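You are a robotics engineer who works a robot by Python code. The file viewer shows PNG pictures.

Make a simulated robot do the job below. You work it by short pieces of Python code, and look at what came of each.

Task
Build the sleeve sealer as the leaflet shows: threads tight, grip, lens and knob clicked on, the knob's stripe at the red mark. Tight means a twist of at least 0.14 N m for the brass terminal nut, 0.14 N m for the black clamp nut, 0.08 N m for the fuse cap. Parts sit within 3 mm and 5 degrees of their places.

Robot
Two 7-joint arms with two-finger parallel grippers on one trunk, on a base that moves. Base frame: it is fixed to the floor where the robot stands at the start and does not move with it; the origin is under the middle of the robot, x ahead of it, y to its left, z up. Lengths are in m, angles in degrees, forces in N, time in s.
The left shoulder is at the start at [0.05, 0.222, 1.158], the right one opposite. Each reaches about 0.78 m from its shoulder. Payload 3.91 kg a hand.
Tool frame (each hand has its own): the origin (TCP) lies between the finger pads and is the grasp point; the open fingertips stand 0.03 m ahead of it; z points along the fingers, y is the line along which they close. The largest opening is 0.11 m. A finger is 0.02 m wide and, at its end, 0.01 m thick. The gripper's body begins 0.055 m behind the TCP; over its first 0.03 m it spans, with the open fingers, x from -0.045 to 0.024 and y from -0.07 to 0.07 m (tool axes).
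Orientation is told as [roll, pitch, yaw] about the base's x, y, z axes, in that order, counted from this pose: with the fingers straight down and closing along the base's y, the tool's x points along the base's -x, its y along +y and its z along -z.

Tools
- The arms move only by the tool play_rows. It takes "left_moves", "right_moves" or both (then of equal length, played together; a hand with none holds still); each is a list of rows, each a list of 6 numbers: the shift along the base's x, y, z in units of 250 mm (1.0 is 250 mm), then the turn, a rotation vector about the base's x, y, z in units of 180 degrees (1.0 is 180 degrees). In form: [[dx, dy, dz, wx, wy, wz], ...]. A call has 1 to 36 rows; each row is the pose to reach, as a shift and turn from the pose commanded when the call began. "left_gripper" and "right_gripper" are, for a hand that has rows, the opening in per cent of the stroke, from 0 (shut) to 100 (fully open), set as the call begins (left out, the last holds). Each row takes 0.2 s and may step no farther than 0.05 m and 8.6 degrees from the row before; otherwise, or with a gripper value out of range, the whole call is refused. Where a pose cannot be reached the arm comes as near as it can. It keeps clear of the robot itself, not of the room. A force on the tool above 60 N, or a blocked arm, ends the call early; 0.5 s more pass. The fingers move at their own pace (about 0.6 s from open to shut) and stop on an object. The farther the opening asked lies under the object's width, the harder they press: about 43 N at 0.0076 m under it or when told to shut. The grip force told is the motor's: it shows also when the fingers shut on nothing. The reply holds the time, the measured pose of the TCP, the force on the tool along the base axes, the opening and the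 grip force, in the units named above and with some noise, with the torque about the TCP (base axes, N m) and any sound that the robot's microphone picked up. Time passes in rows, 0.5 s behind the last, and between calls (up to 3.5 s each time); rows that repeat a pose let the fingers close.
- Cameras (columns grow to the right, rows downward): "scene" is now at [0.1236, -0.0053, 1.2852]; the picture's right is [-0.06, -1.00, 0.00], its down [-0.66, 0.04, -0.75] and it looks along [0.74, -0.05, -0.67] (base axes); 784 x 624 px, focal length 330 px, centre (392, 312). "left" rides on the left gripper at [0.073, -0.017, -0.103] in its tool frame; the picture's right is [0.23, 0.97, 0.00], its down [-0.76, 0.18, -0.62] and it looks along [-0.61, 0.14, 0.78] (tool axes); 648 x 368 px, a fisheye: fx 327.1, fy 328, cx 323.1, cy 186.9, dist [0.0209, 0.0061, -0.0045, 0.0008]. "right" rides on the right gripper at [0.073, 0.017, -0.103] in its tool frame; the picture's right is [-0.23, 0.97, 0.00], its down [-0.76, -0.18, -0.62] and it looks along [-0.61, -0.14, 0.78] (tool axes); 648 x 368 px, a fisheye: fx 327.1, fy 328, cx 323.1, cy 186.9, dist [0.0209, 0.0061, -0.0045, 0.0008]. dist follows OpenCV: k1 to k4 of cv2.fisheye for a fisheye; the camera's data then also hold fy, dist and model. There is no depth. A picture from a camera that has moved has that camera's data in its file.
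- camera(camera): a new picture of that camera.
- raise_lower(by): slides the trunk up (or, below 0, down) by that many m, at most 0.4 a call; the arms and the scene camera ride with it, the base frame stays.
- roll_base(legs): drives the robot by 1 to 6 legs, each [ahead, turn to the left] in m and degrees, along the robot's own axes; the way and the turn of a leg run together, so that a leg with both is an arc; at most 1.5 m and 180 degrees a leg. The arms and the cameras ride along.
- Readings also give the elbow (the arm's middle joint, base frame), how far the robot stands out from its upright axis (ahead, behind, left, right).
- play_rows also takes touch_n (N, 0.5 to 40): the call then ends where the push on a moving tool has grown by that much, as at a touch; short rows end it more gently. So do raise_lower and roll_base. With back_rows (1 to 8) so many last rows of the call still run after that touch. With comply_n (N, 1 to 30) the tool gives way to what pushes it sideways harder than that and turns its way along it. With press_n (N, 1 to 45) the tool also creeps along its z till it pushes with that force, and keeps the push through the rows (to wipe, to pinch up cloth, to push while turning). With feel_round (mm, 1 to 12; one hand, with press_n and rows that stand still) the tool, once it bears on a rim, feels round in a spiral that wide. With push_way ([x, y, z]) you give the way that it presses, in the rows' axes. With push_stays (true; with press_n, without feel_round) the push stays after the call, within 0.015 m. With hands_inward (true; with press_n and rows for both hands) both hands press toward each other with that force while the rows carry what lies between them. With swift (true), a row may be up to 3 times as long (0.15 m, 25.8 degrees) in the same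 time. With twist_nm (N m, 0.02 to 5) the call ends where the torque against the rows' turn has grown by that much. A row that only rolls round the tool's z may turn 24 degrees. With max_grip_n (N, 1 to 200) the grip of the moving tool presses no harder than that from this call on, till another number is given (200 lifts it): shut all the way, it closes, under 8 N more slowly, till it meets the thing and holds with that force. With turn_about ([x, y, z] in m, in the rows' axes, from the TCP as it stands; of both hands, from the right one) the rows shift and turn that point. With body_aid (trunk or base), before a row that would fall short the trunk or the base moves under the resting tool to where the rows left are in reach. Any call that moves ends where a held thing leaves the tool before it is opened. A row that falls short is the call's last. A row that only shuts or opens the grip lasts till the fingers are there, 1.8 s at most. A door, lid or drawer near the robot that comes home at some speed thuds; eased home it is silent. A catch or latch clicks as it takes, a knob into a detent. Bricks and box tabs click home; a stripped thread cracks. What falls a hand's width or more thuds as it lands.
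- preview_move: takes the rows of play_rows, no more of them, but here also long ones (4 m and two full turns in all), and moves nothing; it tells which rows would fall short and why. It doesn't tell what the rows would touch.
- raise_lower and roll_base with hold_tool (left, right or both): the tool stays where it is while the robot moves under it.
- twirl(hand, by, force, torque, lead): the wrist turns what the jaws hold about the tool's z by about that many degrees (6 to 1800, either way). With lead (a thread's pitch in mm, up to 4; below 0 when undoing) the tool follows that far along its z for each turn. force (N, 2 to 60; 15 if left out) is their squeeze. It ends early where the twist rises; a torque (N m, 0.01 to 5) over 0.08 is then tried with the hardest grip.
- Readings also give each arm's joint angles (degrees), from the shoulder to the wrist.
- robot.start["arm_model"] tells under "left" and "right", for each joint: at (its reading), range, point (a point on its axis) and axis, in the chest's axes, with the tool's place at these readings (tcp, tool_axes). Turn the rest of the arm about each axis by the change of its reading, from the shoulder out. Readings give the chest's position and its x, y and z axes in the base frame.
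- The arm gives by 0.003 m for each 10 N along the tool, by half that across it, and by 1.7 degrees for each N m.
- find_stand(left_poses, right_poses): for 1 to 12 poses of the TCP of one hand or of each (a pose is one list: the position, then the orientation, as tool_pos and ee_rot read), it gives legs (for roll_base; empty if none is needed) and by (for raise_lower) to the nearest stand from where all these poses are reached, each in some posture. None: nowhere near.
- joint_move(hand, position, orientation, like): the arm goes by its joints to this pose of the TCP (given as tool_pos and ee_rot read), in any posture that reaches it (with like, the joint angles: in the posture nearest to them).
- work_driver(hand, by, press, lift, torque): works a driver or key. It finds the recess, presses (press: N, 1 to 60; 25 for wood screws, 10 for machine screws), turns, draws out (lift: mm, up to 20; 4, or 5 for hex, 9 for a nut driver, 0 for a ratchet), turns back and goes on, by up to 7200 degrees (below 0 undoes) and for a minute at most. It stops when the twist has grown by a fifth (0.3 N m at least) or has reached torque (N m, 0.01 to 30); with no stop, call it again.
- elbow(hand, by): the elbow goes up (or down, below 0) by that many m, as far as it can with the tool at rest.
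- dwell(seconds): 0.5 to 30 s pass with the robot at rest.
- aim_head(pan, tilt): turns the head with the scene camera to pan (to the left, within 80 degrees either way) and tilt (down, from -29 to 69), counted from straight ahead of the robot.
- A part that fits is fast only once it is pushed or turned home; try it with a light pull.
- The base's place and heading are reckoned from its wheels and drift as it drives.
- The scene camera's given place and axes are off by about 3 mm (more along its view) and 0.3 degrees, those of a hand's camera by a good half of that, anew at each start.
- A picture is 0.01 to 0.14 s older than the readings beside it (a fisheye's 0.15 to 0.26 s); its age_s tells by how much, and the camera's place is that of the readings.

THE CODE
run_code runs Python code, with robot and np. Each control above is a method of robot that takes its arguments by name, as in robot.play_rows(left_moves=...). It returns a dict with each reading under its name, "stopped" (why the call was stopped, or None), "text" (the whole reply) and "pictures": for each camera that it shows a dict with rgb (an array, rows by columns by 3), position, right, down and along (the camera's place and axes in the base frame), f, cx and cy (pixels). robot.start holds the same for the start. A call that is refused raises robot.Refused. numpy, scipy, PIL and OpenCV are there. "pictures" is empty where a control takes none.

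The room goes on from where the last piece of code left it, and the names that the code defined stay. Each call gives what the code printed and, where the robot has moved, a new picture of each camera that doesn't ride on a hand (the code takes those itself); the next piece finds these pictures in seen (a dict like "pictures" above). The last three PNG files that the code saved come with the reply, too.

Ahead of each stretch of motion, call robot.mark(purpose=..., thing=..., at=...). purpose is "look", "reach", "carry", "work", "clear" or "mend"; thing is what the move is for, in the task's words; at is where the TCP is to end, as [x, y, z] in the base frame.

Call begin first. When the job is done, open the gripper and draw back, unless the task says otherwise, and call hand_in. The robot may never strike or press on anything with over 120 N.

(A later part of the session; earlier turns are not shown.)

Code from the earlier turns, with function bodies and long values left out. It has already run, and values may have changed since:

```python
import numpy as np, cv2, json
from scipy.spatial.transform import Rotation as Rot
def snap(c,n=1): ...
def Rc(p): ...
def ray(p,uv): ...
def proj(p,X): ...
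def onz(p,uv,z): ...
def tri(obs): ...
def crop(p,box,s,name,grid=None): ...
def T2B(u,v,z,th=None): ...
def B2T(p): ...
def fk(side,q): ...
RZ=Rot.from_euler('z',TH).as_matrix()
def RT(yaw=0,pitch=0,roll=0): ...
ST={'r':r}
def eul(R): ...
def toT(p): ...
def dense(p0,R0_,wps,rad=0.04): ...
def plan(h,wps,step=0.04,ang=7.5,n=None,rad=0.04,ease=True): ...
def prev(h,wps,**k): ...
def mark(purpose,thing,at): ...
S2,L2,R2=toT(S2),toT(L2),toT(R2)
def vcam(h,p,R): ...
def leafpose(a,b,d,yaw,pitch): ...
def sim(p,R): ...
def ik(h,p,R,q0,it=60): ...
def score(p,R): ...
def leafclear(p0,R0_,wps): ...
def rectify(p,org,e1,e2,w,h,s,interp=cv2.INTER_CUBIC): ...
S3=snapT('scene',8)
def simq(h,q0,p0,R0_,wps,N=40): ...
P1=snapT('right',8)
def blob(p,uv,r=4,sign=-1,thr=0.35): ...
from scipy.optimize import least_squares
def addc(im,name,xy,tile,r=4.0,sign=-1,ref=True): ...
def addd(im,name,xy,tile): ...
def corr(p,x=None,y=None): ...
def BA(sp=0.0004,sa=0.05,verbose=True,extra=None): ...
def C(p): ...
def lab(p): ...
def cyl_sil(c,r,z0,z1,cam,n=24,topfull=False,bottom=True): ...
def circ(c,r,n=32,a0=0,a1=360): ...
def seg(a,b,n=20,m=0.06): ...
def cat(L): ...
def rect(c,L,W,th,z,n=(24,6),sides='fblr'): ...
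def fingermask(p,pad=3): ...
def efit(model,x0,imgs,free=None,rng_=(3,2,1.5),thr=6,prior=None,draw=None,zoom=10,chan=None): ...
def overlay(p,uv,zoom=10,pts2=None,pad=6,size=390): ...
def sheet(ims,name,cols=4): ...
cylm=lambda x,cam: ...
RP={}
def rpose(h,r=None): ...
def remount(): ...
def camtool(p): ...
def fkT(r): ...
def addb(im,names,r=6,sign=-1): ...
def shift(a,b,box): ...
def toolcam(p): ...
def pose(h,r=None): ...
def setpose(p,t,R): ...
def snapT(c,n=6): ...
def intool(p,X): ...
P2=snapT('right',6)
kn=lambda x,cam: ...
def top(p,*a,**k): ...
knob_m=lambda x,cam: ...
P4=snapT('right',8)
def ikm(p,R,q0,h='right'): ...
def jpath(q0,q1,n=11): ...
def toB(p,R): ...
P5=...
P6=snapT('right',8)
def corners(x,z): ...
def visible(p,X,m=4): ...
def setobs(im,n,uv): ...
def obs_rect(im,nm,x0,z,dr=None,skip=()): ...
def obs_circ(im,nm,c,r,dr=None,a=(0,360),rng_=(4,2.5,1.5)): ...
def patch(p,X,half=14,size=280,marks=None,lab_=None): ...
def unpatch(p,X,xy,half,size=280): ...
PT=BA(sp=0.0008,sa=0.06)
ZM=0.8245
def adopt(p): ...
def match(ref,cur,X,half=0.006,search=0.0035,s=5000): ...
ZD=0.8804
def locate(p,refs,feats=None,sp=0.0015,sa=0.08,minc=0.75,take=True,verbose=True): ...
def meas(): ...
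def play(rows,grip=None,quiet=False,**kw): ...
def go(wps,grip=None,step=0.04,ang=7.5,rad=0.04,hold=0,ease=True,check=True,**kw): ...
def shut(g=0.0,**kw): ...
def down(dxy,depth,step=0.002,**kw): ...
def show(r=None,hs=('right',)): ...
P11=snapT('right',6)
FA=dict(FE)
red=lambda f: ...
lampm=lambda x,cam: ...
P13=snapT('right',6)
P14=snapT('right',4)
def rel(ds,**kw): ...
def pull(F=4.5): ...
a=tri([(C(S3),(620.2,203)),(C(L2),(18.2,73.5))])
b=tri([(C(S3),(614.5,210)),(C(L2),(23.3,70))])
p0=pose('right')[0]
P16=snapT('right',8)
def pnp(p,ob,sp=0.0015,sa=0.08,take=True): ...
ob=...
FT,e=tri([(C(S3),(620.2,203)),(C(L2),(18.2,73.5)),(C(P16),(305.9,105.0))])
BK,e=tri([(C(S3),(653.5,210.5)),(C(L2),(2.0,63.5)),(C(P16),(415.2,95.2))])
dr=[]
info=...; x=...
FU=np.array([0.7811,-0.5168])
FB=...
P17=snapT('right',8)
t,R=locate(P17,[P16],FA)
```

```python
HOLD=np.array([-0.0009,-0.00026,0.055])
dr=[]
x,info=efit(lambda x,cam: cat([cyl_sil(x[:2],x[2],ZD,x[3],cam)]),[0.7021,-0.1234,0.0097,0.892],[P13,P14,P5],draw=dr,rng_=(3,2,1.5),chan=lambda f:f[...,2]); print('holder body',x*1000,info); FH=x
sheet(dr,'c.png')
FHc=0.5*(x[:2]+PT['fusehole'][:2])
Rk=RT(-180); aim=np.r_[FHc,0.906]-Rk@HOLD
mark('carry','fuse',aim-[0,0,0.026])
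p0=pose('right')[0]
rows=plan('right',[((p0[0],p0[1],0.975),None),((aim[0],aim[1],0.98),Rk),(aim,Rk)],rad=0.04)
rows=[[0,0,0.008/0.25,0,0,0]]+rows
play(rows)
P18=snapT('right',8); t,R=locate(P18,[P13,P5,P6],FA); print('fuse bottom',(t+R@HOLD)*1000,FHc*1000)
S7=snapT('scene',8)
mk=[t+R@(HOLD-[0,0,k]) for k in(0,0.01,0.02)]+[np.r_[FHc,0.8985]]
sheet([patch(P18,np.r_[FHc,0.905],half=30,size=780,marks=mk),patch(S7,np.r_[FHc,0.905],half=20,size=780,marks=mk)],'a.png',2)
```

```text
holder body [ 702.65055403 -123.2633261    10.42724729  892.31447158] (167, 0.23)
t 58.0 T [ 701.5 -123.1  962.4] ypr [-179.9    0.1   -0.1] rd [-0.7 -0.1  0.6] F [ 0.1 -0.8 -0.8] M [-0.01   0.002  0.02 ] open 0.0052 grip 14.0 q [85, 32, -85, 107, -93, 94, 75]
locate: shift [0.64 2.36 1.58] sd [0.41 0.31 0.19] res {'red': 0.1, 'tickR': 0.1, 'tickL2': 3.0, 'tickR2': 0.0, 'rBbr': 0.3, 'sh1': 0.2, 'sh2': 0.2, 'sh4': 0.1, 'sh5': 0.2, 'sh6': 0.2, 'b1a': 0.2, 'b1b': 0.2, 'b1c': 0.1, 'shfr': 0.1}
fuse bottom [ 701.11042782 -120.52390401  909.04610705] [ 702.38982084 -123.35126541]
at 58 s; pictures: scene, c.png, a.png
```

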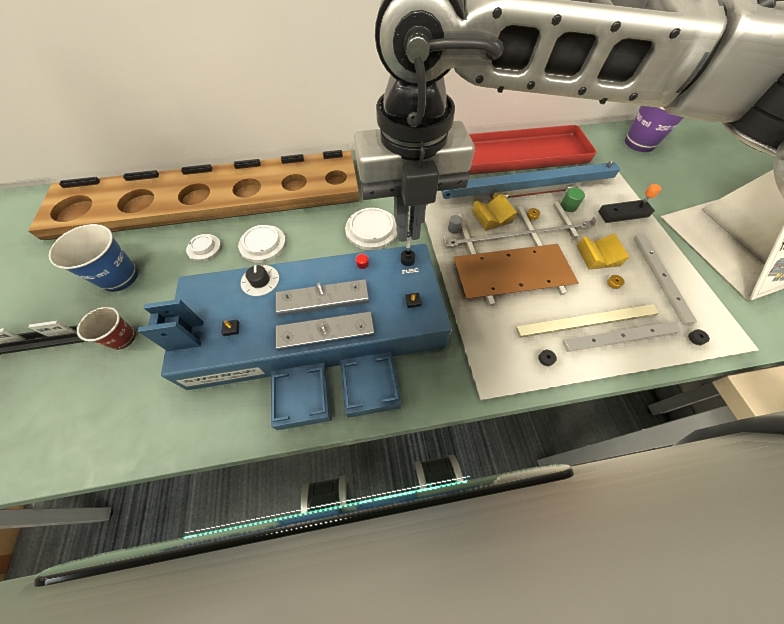

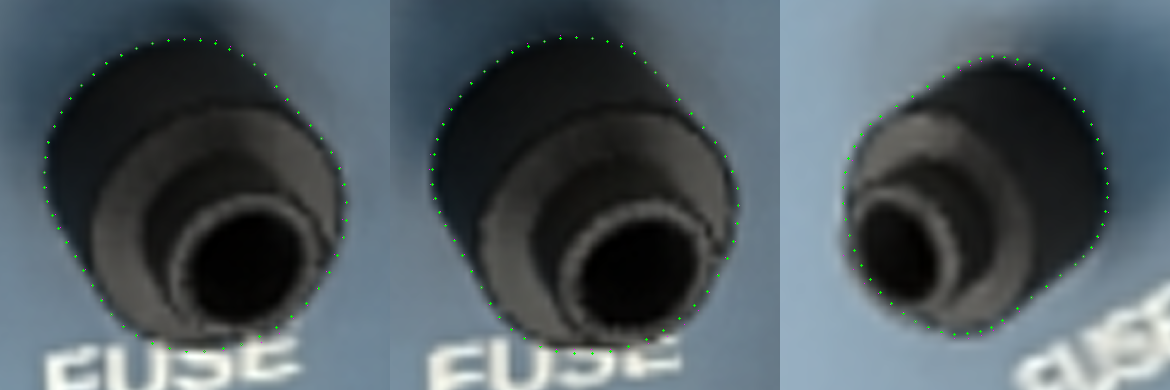

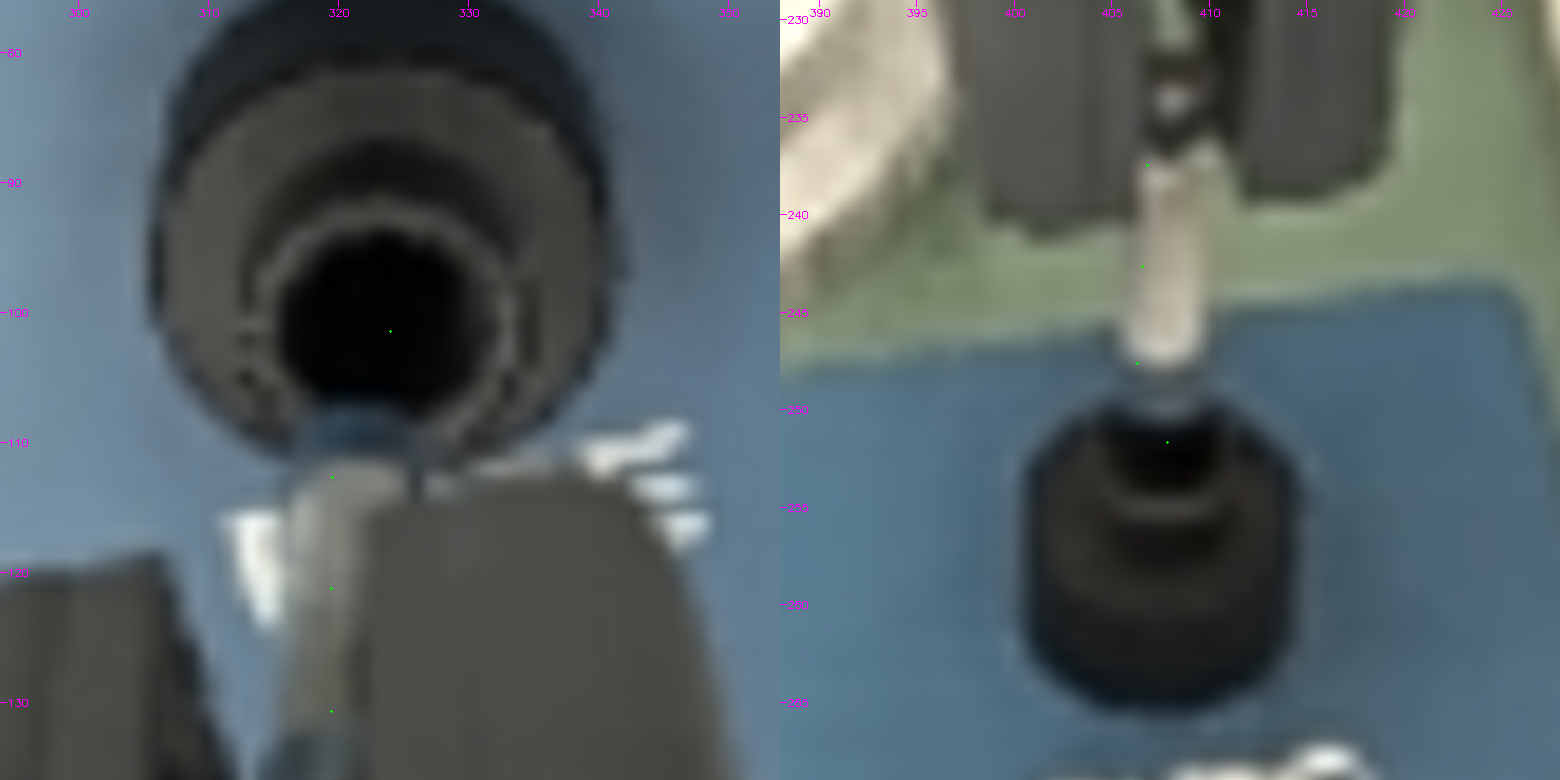

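```python
H_,e1=tri([(C(P18),(323.2,101.3)),(C(S7),(407.8,252.0))]); B_2,e2=tri([(C(P18),(321.3,111.0)),(C(S7),(407.6,249.4))]); print(H_*1000,e1,B_2*1000,e2,intool(P18,B_2)*1000)
d=(H_-B_2)[:2]; print(d*1000)
assert np.abs(d).max()<0.003
mark('carry','fuse',t+[d[0],d[1],-0.028])
ds=[(d[0],d[1],-0.004),(d[0],d[1],-0.008)]+[(d[0],d[1],-z) for z in np.arange(0.0105,0.0326,0.0025)]
r=rel(ds,touch_n=2.5)
P19=snapT('right',6); t,R=locate(P19,[P18,P13],FA); print('tips z',(t[2]-0.03)*1000)
S8=snapT('scene',6)
sheet([patch(P19,np.r_[FHc,0.905],half=30,size=600),patch(S8,np.r_[FHc,0.905],half=20,size=600)],'a.png',2)
```

```text
[ 702.31512063 -123.0941529   897.9765629 ] [array([0.4, 0. ]), array([-0.2, -0. ])] [ 700.34563497 -121.81845531  906.0218199 ] [array([0.9, 0. ]), array([-0.4, -0. ])] [-1.66236648  1.03685115 58.02391442]
[ 1.96948566 -1.27569759]
t 60.8 T [ 703.2 -124.7  936.3] ypr [-179.9    0.2   -0.1] rd [-0.3  0.1  0.2] F [-0.4  1.4  0.9] M [-0.009 -0.039  0.   ] open 0.0052 grip 13.7 q [82, 32, -87, 106, -96, 91, 74]
STOPPED: stopped in row 11 (right hand): the force on the tool changed by as much as was asked; the commanded pose now lies on the row's line, as far along as the tool got
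  > stopped in row 11 (right hand): the force on the tool changed by as much as was asked; the commanded pose now lies on the row's line, as far along as the tool got
locate: shift [ 0.85  1.33 -0.37] sd [0.25 0.48 0.15] res {'red': 0.1, 'tickL': 0.2, 'tickR': 0.1, 'tickR2': 0.1, 'lamp': 1.2, 'deckbr': 0.5, 'tabL': 0.3, 'postL': 1.2, 'rBfl': 0.2, 'rBbl': 0.3, 'rBbr': 0.1, 'sh1': 0.1, 'sh2': 0.1, 'sh3': 0.1, 'sh4': 0.2, 'sh5': 0.2, 'sh6': 0.1, 'b1a': 0.1, 'b1b': 0.2, 'b1c': 0.1, 'shfr': 0.1}
tips z 905.7539698411086
at 61 s; pictures: scene, a.png
```

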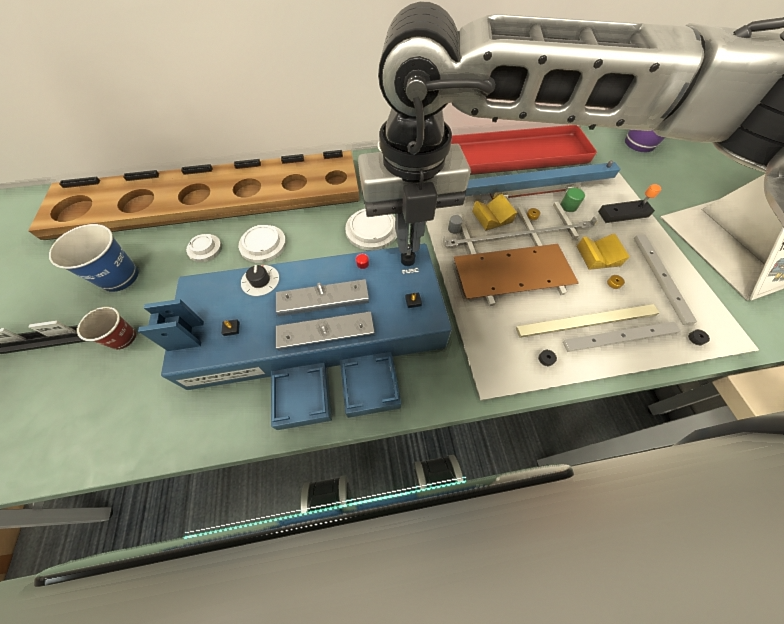

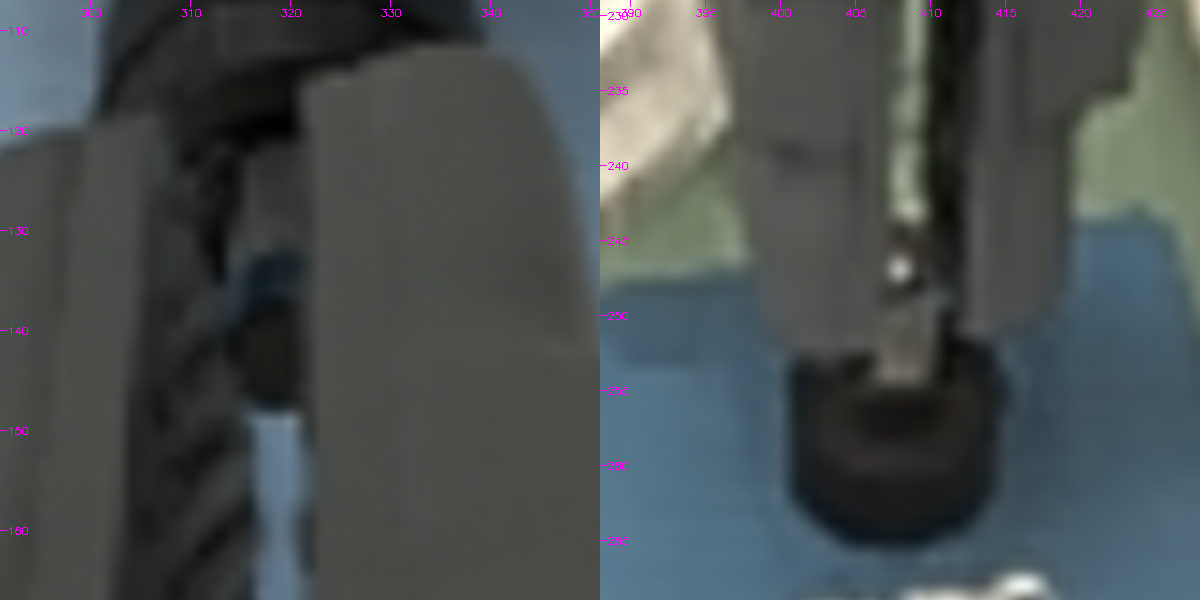

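```python
FHc=np.array([0.7024,-0.1232])
mark('clear','fuse',(0.704,-0.123,0.965))
shut(0.02,max_grip_n=200)
p0=pose('right')[0]; cp=RP['cap']
mark('reach','fuse cap',(cp[0],cp[1],0.865))
go([((p0[0],p0[1],0.968),None),((cp[0],cp[1],0.955),RT(-180)),((cp[0],cp[1],0.898),RT(-180))],rad=0.03,grip=0.036)
P20=snapT('right',8); t,R=locate(P20,[P16,P18,P19],FA); print(t*1000)
dr=[]; x,info=efit(cylm,[cp[0],cp[1],0.011,ZM,0.846],[P20,S3,R2],draw=dr,rng_=(4,2,1.5),free=[0,1,2,4]); print(x*1000,info)
x1,info=efit(cylm,x,[P20],draw=dr,rng_=(3,2,1.5),free=[0,1,2,4]); print(x1*1000,info); CAP=x1
sheet(dr,'b.png'); crop(P20,(0,0,648,260),2.5,'a.png',20)
```

```text
t 61.1 T [ 704.3 -123.5  935.8] ypr [-179.9    0.2   -0.2] rd [-1.2 -1.1  0.6] Fm [0.  0.1 0.4] M [ 0.014  0.017 -0.03 ] open 0.0202 grip 0.1 q [82, 32, -87, 106, -96, 91, 74]
t 62.9 T [ 801.1 -230.   897.8] ypr [179.9  -0.   -0.1] rd [ 0.9 -0.4  0.1] F [-0.1 -0.4  0.1] M [ 0.005 -0.022  0.01 ] open 0.0363 grip 0.1 q [79, 38, -86, 84, -98, 86, 46]
locate: shift [-0.29 -1.46 -0.47] sd [0.49 0.4  0.54] res {'sh3': 0.2, 'br2': 0.4, 'stick': 0.2}
[ 800.84504251 -231.50025452  897.2993981 ]
[ 800.51000972 -229.92124499   10.46308974  824.5         847.33602044] (163, 0.36)
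[ 800.10931355 -230.01163786   10.72824056  824.5         846.02851613] (53, 0.15)
at 63 s; pictures: scene, b.png, a.png
```

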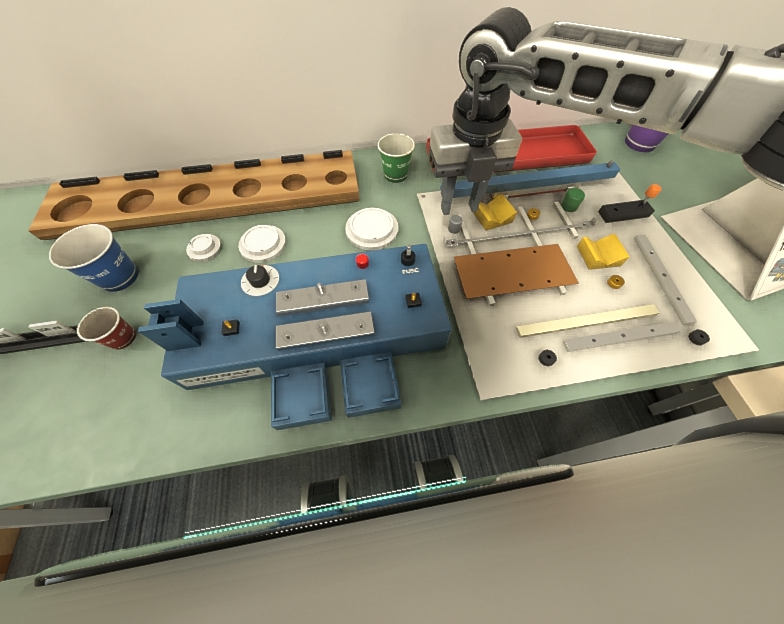

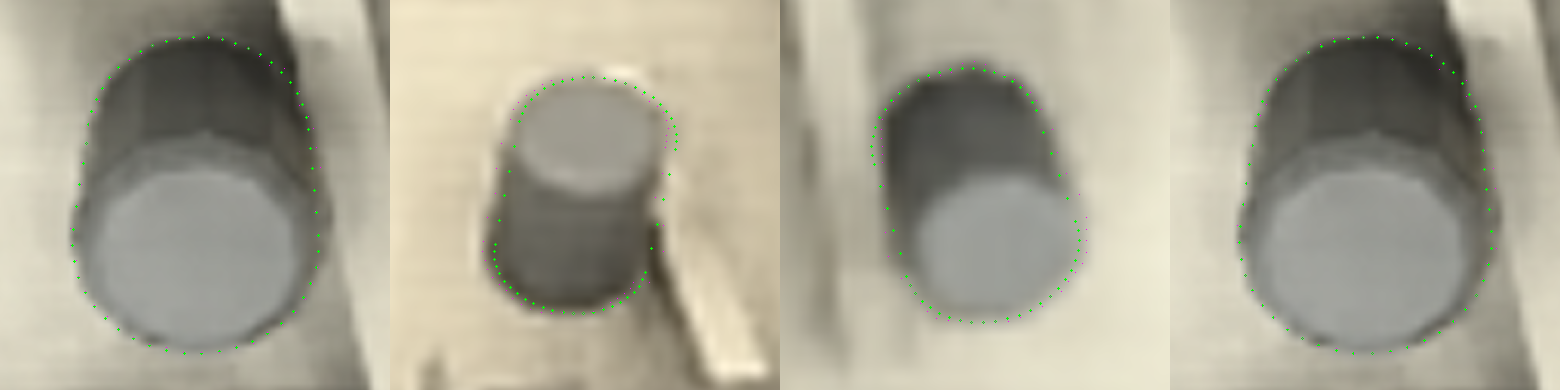

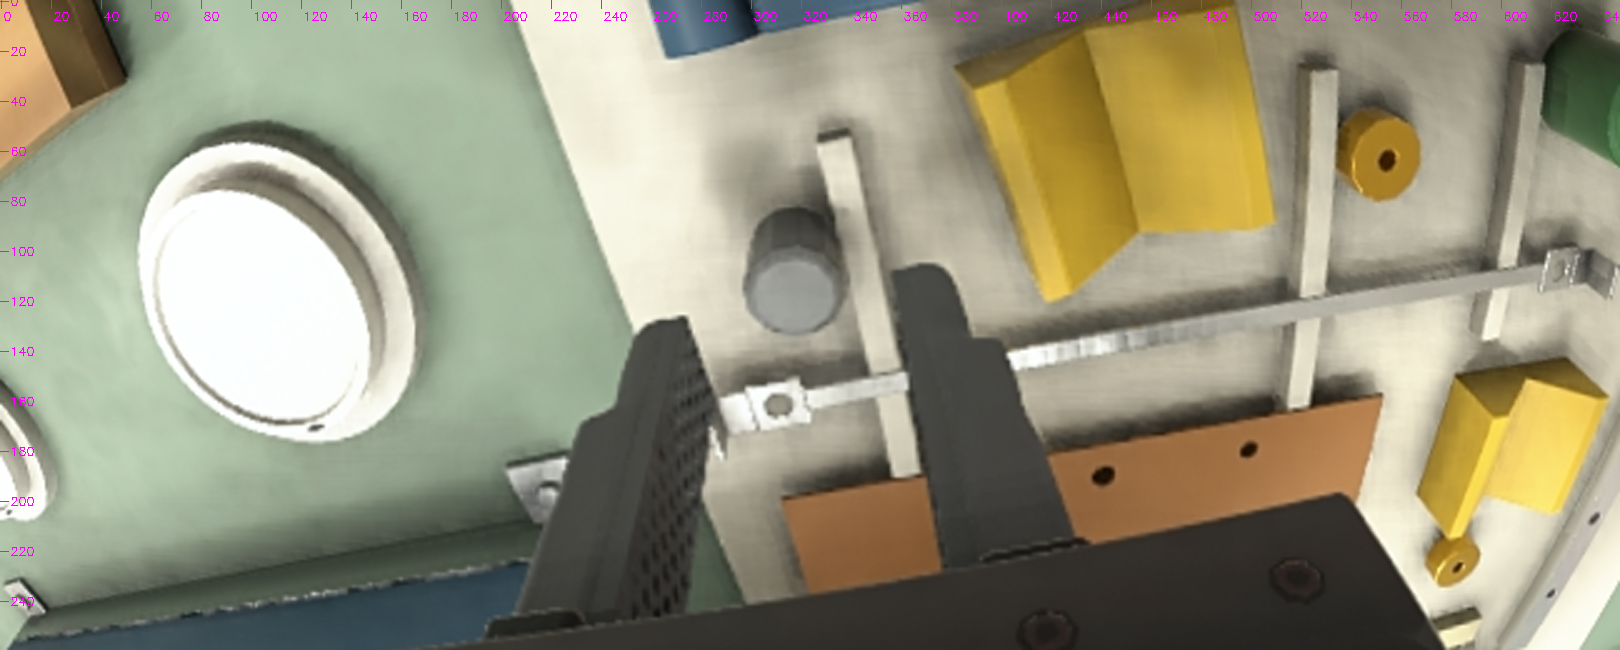

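```python
Q=snapT('right',8); print(Q['age_s'],P20['age_s'],Q['raw'][0]*1000,P20['raw'][0]*1000)
print(shift(P20,Q,(380,10,620,180)))
for i in range(3):
    a=robot.camera(camera='right'); print(a['text'],a['pictures']['right']['age_s'],shift(P20,a['pictures']['right'],(380,10,620,180)))
```

```text
0.169 0.169 [ 801.02141199 -231.23427048  897.0002972 ] [ 801.02141199 -231.23427048  897.0002972 ]
[-0.    0.01]
taken 0.169 [ 0.   -0.01]
taken 0.169 [0.   0.02]
taken 0.169 [-0.01 -0.  ]
at 63 s; pictures: none, as the robot has not moved
```

```python
def plan(h,wps,step=0.04,ang=7.5,n=None,rad=0.04,ease=True):
    p0,R0_=pose(h)
    X,Rs=dense(p0,R0_,wps,rad)
    dl=np.linalg.norm(np.diff(X,axis=0),axis=1); da=np.degrees((Rs[1:]*Rs[:-1].inv()).magnitude())
    c=np.r_[0,np.cumsum(np.maximum(np.maximum(dl/step,da/ang),1e-9))]
    if ease and c[-1]>0.3:
        N=4
        while True:
            w=np.ones(N); w[0]=0.5; w[-3:]=[0.75,0.35,0.06]
            if w.sum()>=c[-1]: break
            N+=1
    else: w=np.ones(max(1,int(np.ceil(c[-1]-1e-6))))
    cs=np.cumsum(w)/w.sum()*c[-1]; rows=[]; k=np.arange(len(c)); rv=(Rs*Rot.from_matrix(R0_).inv())
    for s_ in cs:
        f=np.interp(s_,c,k); i=int(round(f)); P=np.array([np.interp(f,k,X[:,j]) for j in range(3)])
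        rows.append([float(x) for x in np.r_[RZ@(P-p0)/0.25,RZ@rv[i].as_rotvec()/np.pi]])
    return rows
go([((CAP[0],CAP[1]-0.0003,0.8655),RT(-180))],step=0.02); shut()
P21=snapT('right',8); t,R=locate(P21,[P20],FA); print(t*1000)
dr=[]; x,info=efit(lambda x,cam: cat([circ((x[0],x[1],ZM),x[2],16,-50,50),circ((x[0],x[1],x[4]),x[2],16,130,230)]),CAP,[P21],draw=dr,rng_=(4,2,1.5),free=[0,1]); print(x*1000,info)
HOLD=intool(P21,[x[0],x[1],ZM]); print(HOLD*1000)
sheet(dr+[patch(P21,(x[0],x[1],0.84),half=40,size=390)],'b.png')
```

```text
t 63.9 T [ 800.2 -229.9  865.6] ypr [179.9  -0.1  -0.1] rd [-0.3  1.5  0.1] F [ 0.6 -0.4  1.5] M [0.038 0.032 0.02 ] open 0.0363 grip 0.0 q [76, 37, -88, 82, -100, 82, 46]
t 64.5 T [ 800.2 -229.7  865.7] ypr [179.8  -0.1  -0.1] rd [-0.4  1.1 -0. ] Fm [ 0.  -0.1  0.2] M [0.018 0.037 0.03 ] open 0.0203 grip 43.3 q [76, 37, -88, 83, -100, 82, 46]
locate: shift [-0.1   0.88 -1.24] sd [0.47 0.34 0.27] res {'tickL': 2.2, 'tickL2': 0.1, 'b2c': 0.1, 'br2': 0.4, 'stick': 0.1, 'stick2': 0.3}
[ 800.09275899 -228.88424268  864.47357576]
[ 800.07481429 -228.73039549   10.72824056  824.5         846.02851613] (26, 0.31)
[-0.10966754 -0.05191277 39.9736917 ]
at 65 s; pictures: scene, b.png
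```

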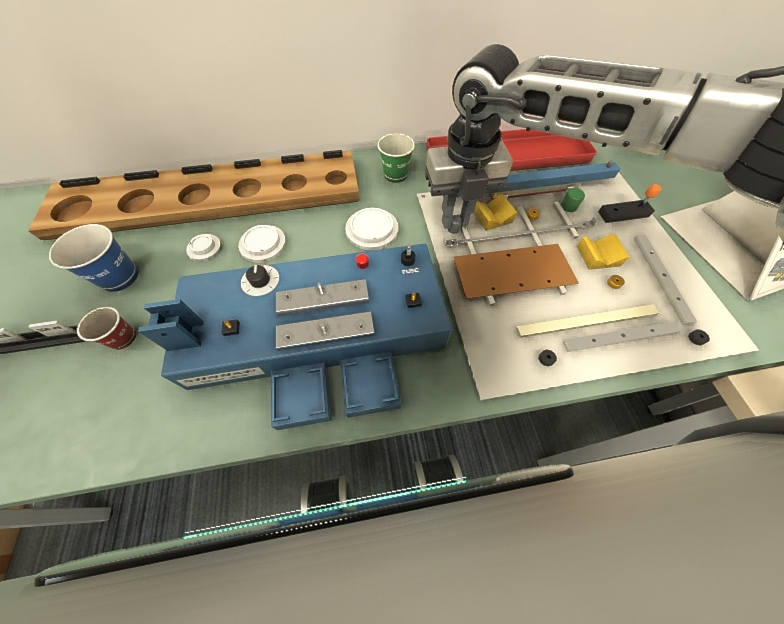

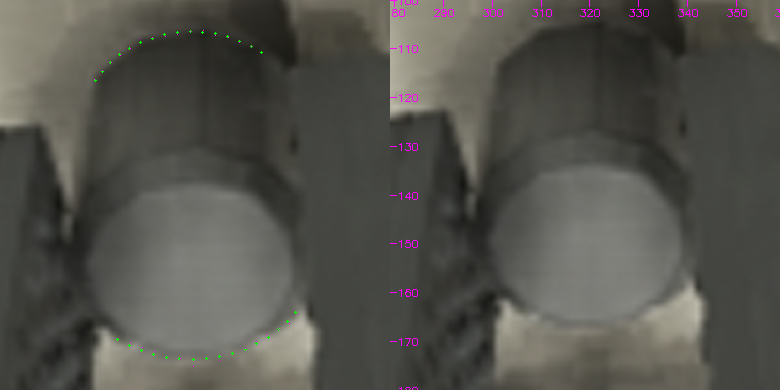

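```python
HOLD=np.array([-0.0001,-0.00015,0.040])
Rk=RT(-180); aim=np.r_[FHc,0.917]-Rk@HOLD
mark('carry','fuse cap',aim-[0,0,0.019])
p0=pose('right')[0]
go([((p0[0],p0[1],0.972),None),((aim[0],aim[1],0.975),Rk),(aim,Rk)],rad=0.035)
P22=snapT('right',8); t,R=locate(P22,[P18,P19,P13],FA); print('cap bottom',(t+R@HOLD)*1000,FHc*1000)
S9=snapT('scene',8)
mk=[t+R@(HOLD-[0,0,k]) for k in(0,0.023)]+[np.r_[FHc,0.8985],np.r_[FHc,0.912]]
sheet([patch(P22,np.r_[FHc,0.91],half=45,size=600,marks=mk),patch(S9,np.r_[FHc,0.91],half=22,size=600,marks=mk)],'a.png',2)
```

```text
t 66.7 T [ 703.1 -122.9  958.1] ypr [179.9   0.1   0.1] rd [0.1 0.6 0.4] F [-0.5  0.3  0.1] M [-0.049  0.011 -0.01 ] open 0.0203 grip 42.8 q [84, 31, -85, 106, -94, 94, 75]
locate: shift [0.71 1.4  0.81] sd [0.23 0.26 0.12] res {'red': 0.2, 'tickL': 0.1, 'tickR': 0.1, 'tickL2': 0.8, 'tickR2': 0.1, 'lamp': 1.1, 'deckbr': 0.1, 'deckfl': 0.2, 'tabL': 0.4, 'postL': 0.3, 'rBfl': 0.1, 'rBbl': 0.2, 'rFbl': 0.4, 'sh1': 0.2, 'sh2': 0.0, 'sh3': 0.1, 'sh4': 0.2, 'sh5': 0.1, 'sh6': 0.1, 'b1a': 0.1, 'b1b': 0.1, 'b1c': 0.1, 'shfl': 0.2, 'shfr': 0.1}
cap bottom [ 703.70251648 -121.4011963   918.91918044] [ 702.4 -123.2]
at 67 s; pictures: scene, a.png
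```

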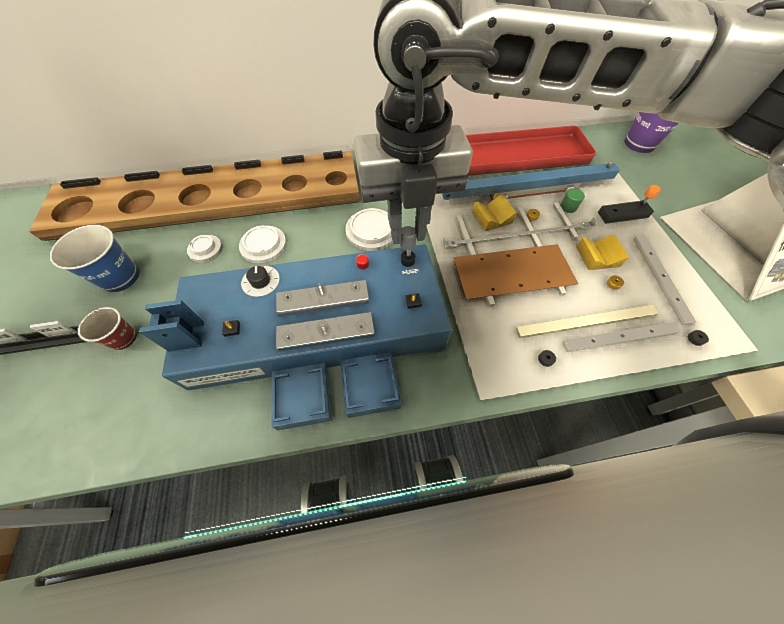

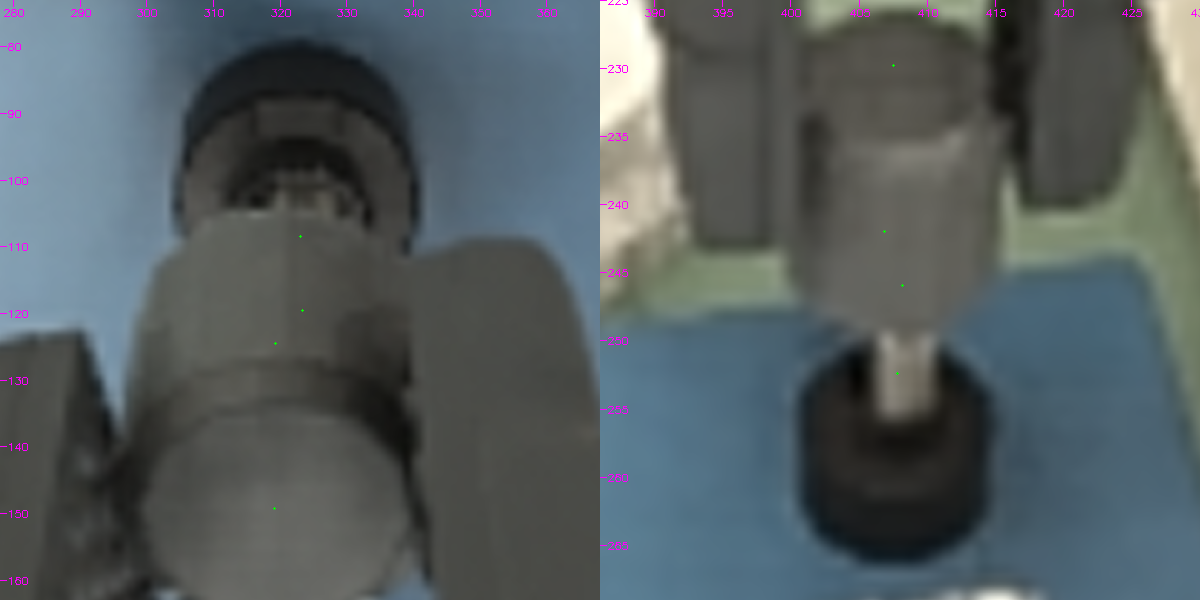

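```python
d=(-0.0012,-0.0014)
mark('carry','fuse cap',t+[d[0],d[1],-0.022])
r=rel([(d[0],d[1],-0.004),(d[0],d[1],-0.009),(d[0],d[1],-0.013)]+[(d[0],d[1],-z) for z in np.arange(0.015,0.0291,0.002)],touch_n=4)
P23=snapT('right',6); t,R=locate(P23,[P22,P19],FA,verbose=False); print('cap bottom',(t+R@HOLD)*1000,FHc*1000)
S10=snapT('scene',6)
sheet([patch(P23,np.r_[FHc,0.90],half=45,size=600),patch(S10,np.r_[FHc,0.90],half=22,size=600)],'a.png',2)
```

```text
t 68.8 T [ 702.7 -123.8  939.8] ypr [179.7   0.2   0. ] rd [-0.2 -0.3  0.1] F [1.2 3.5 0.3] M [ 0.059 -0.013 -0.01 ] open 0.0203 grip 43.1 q [82, 32, -86, 107, -96, 92, 75]
STOPPED: stopped in row 8 (right hand): the force on the tool changed by as much as was asked; the commanded pose now lies on the row's line, as far along as the tool got
  > stopped in row 8 (right hand): the force on the tool changed by as much as was asked; the commanded pose now lies on the row's line, as far along as the tool got
cap bottom [ 702.84759039 -123.05374035  898.87881918] [ 702.4 -123.2]
at 69 s; pictures: scene, a.png
```

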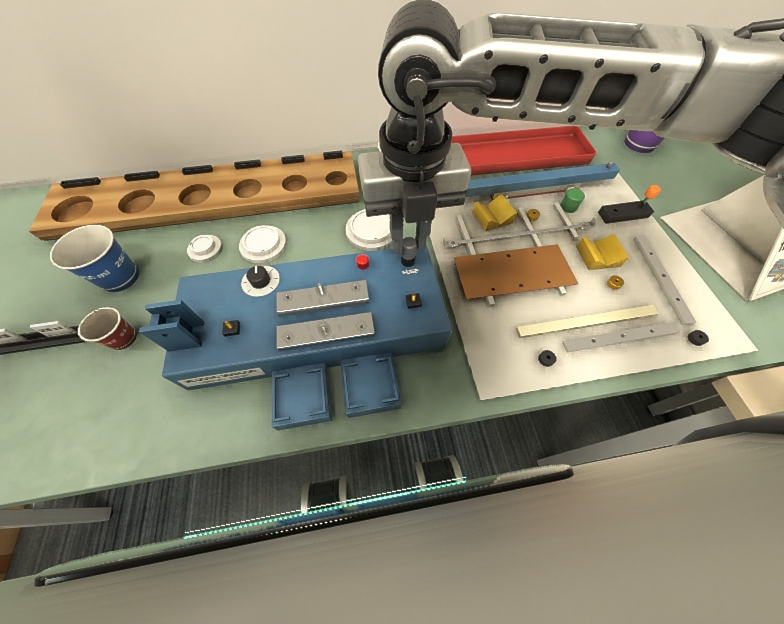

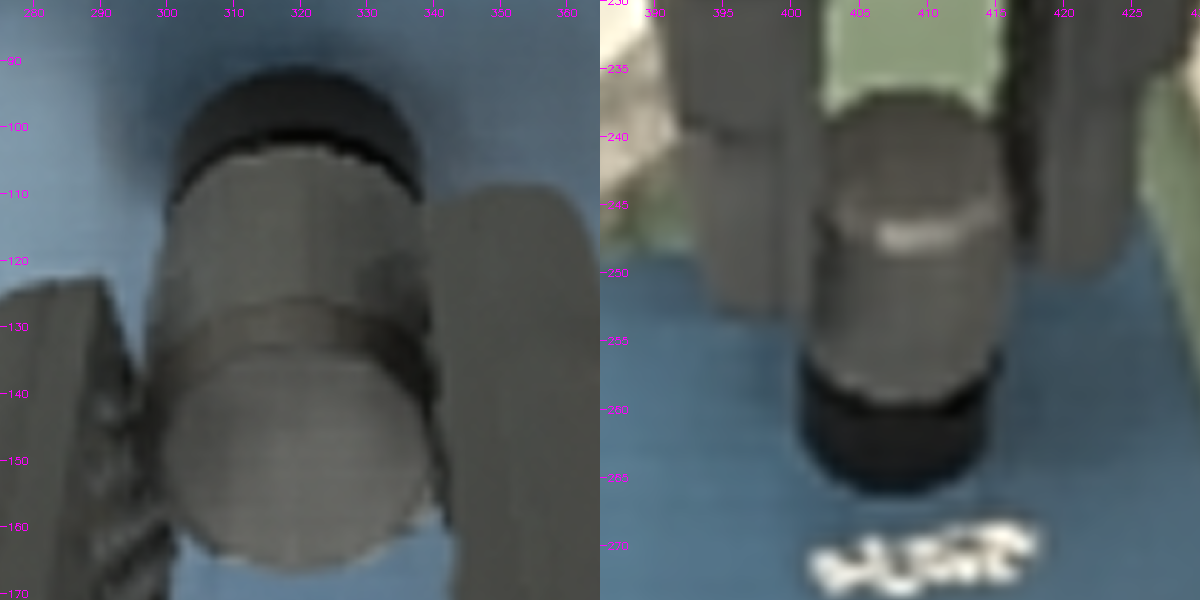

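```python
mark('work','fuse cap',(0.7025,-0.1232,0.933))
rel([(-0.0002,0.0005,-0.0015)]*3)
def twirl(**k):
    r=robot.twirl(hand='right',**k); ST['r']=r; ST['ref']=None; show(); return r
r=twirl(by=720,force=15,torque=0.12,lead=1.5)
P24=snapT('right',6); S11=snapT('scene',6)
sheet([patch(P24,np.r_[FHc,0.90],half=45,size=600),patch(S11,np.r_[FHc,0.90],half=22,size=600)],'a.png',2)
```

```text
t 69.5 T [ 702.7 -123.7  939.6] ypr [179.7   0.1  -0. ] rd [-0.1 -0.4  0.3] Fm [2.8 1.5 2.1] M [ 0.043  0.011 -0.01 ] open 0.0203 grip 43.1 q [82, 32, -86, 107, -96, 92, 75]
t 112.9 T [ 702.1 -123.8  935. ] ypr [179.3   1.   -0.1] rd [0.3 0.4 0.2] Fm [0.  0.2 0.2] M [0.022 0.005 0.   ] open 0.0328 grip 0.0 q [74, 31, -77, 106, -101, 98, 74]
  > fingers rolled: 720.0
  > strokes: 5
at 113 s; pictures: scene, a.png
```

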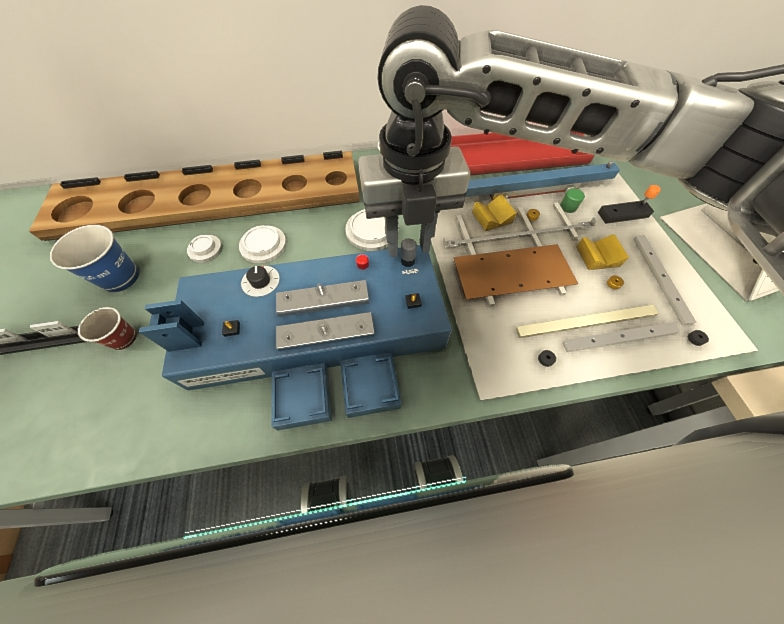

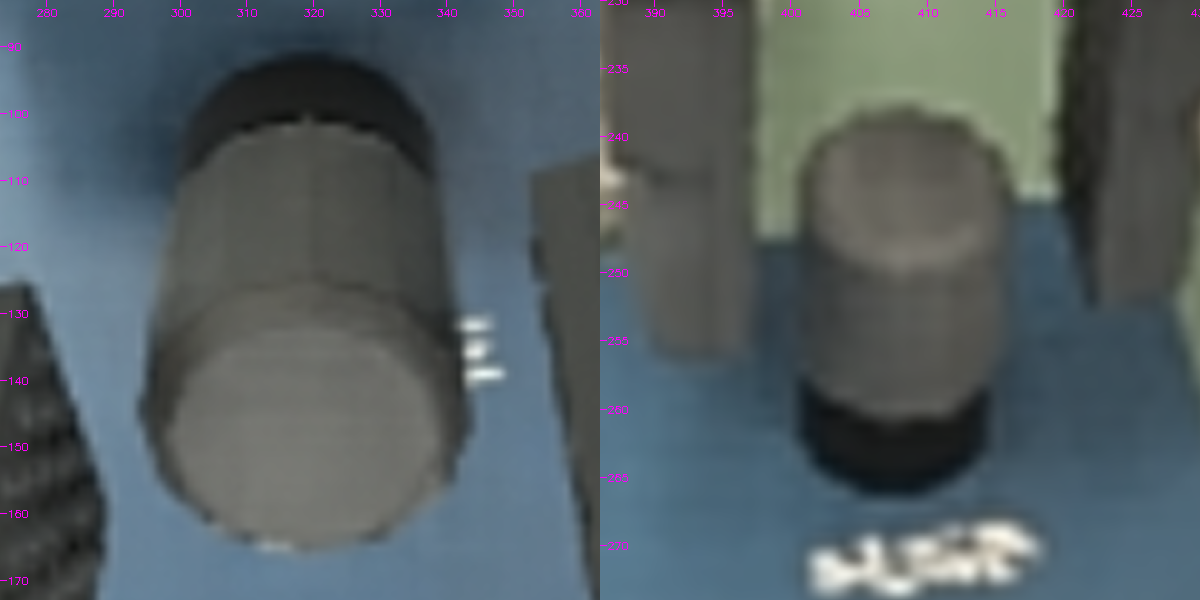

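```python
t,R=locate(P24,[P23,P22],FA,verbose=False); print(t*1000,eul(R))
def capz(p,z0):
    x,info=efit(lambda x,cam: cat([circ((FHc[0]+0.0002,FHc[1],x[0]),0.0107,16,-50,50),circ((FHc[0]+0.0002,FHc[1],x[0]+0.0215),0.0107,16,130,230)]),[z0],[p],rng_=(4,2,1.5)); return x[0]*1000,info
print(capz(P23,0.8985),capz(P24,0.896))
r=twirl(by=1080,force=15,torque=0.12,lead=1.5)
P25=snapT('right',6); S12=snapT('scene',6)
sheet([patch(P25,np.r_[FHc,0.90],half=45,size=600),patch(S12,np.r_[FHc,0.90],half=22,size=600)],'a.png',2)
```

```text
[ 702.19914739 -123.19392672  935.14464902] [179.35664675   0.91531284  -0.17785506]
(np.float64(897.51003622862), (26, 0.81)) (np.float64(893.7280487835089), (26, 0.2))
t 144.5 T [ 702.5 -123.8  934. ] ypr [-118.7    1.    -1. ] rd [ 0.1  0.3 -0.1] Fm [0.  0.  0.2] M [-0.024 -0.015 -0.01 ] open 0.033 grip 0.0 q [75, 30, -79, 106, -100, 98, 12]
STOPPED: the twist at the wrist rose to the torque asked for
  > fingers rolled: 339.0
  > strokes: 4
at 145 s; pictures: scene, a.png
```

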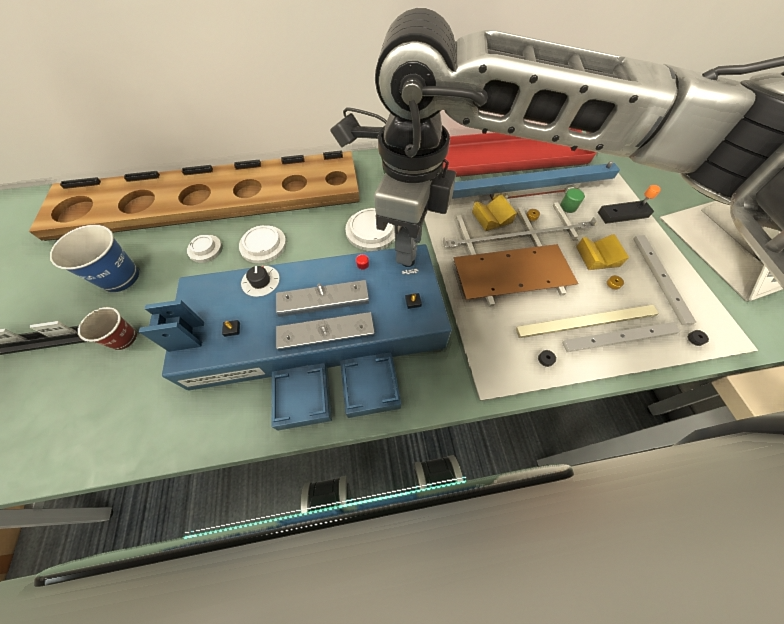

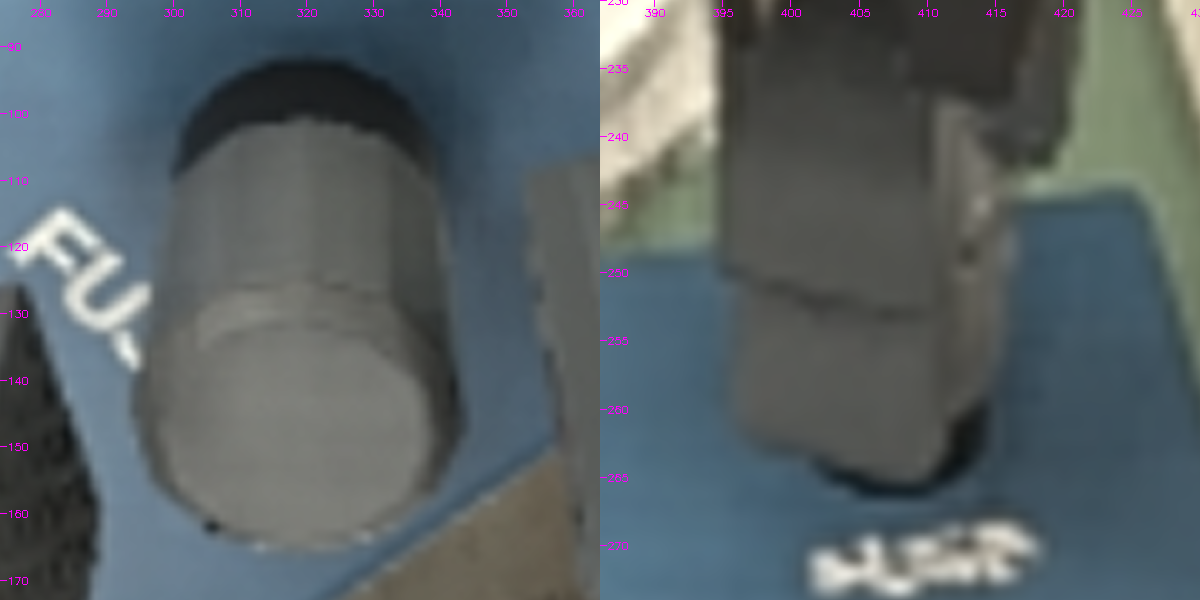

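```python
t,R=locate(P25,[P23,P22,P18],FA); print(t*1000,eul(R),capz(P25,0.8925))
crop(P25,(0,0,648,260),2.5,'a.png',20)
ims=[top(p,0.50,0.59,-0.085,0.09,0.852,4400,0.01) for p in (S3,P4,P5,P2,P1,P11)]
sheet(ims,'b.png',2)
sheet([patch(P20,(0.815,-0.305,0.84),half=75,size=520),patch(P16,(0.815,-0.305,0.84),half=50,size=520),patch(R2,(0.815,-0.305,0.84),half=35,size=520),patch(S3,(0.815,-0.305,0.84),half=30,size=520),patch(S3,(0.695,-0.452,0.84),half=32,size=520),patch(R2,(0.695,-0.452,0.84),half=38,size=520)],'c.png',3)
```

```text
locate: shift [ 0.02 -0.08 -0.9 ] sd [0.37 0.33 0.41] res {'rBbr': 0.1, 'sh1': 0.1}
[ 702.51616637 -123.90072587  933.03346556] [-118.63449636    1.02241845   -1.00700446] (np.float64(892.1802827680499), (24, 0.55))
at 145 s; pictures: a.png, b.png, c.png
```

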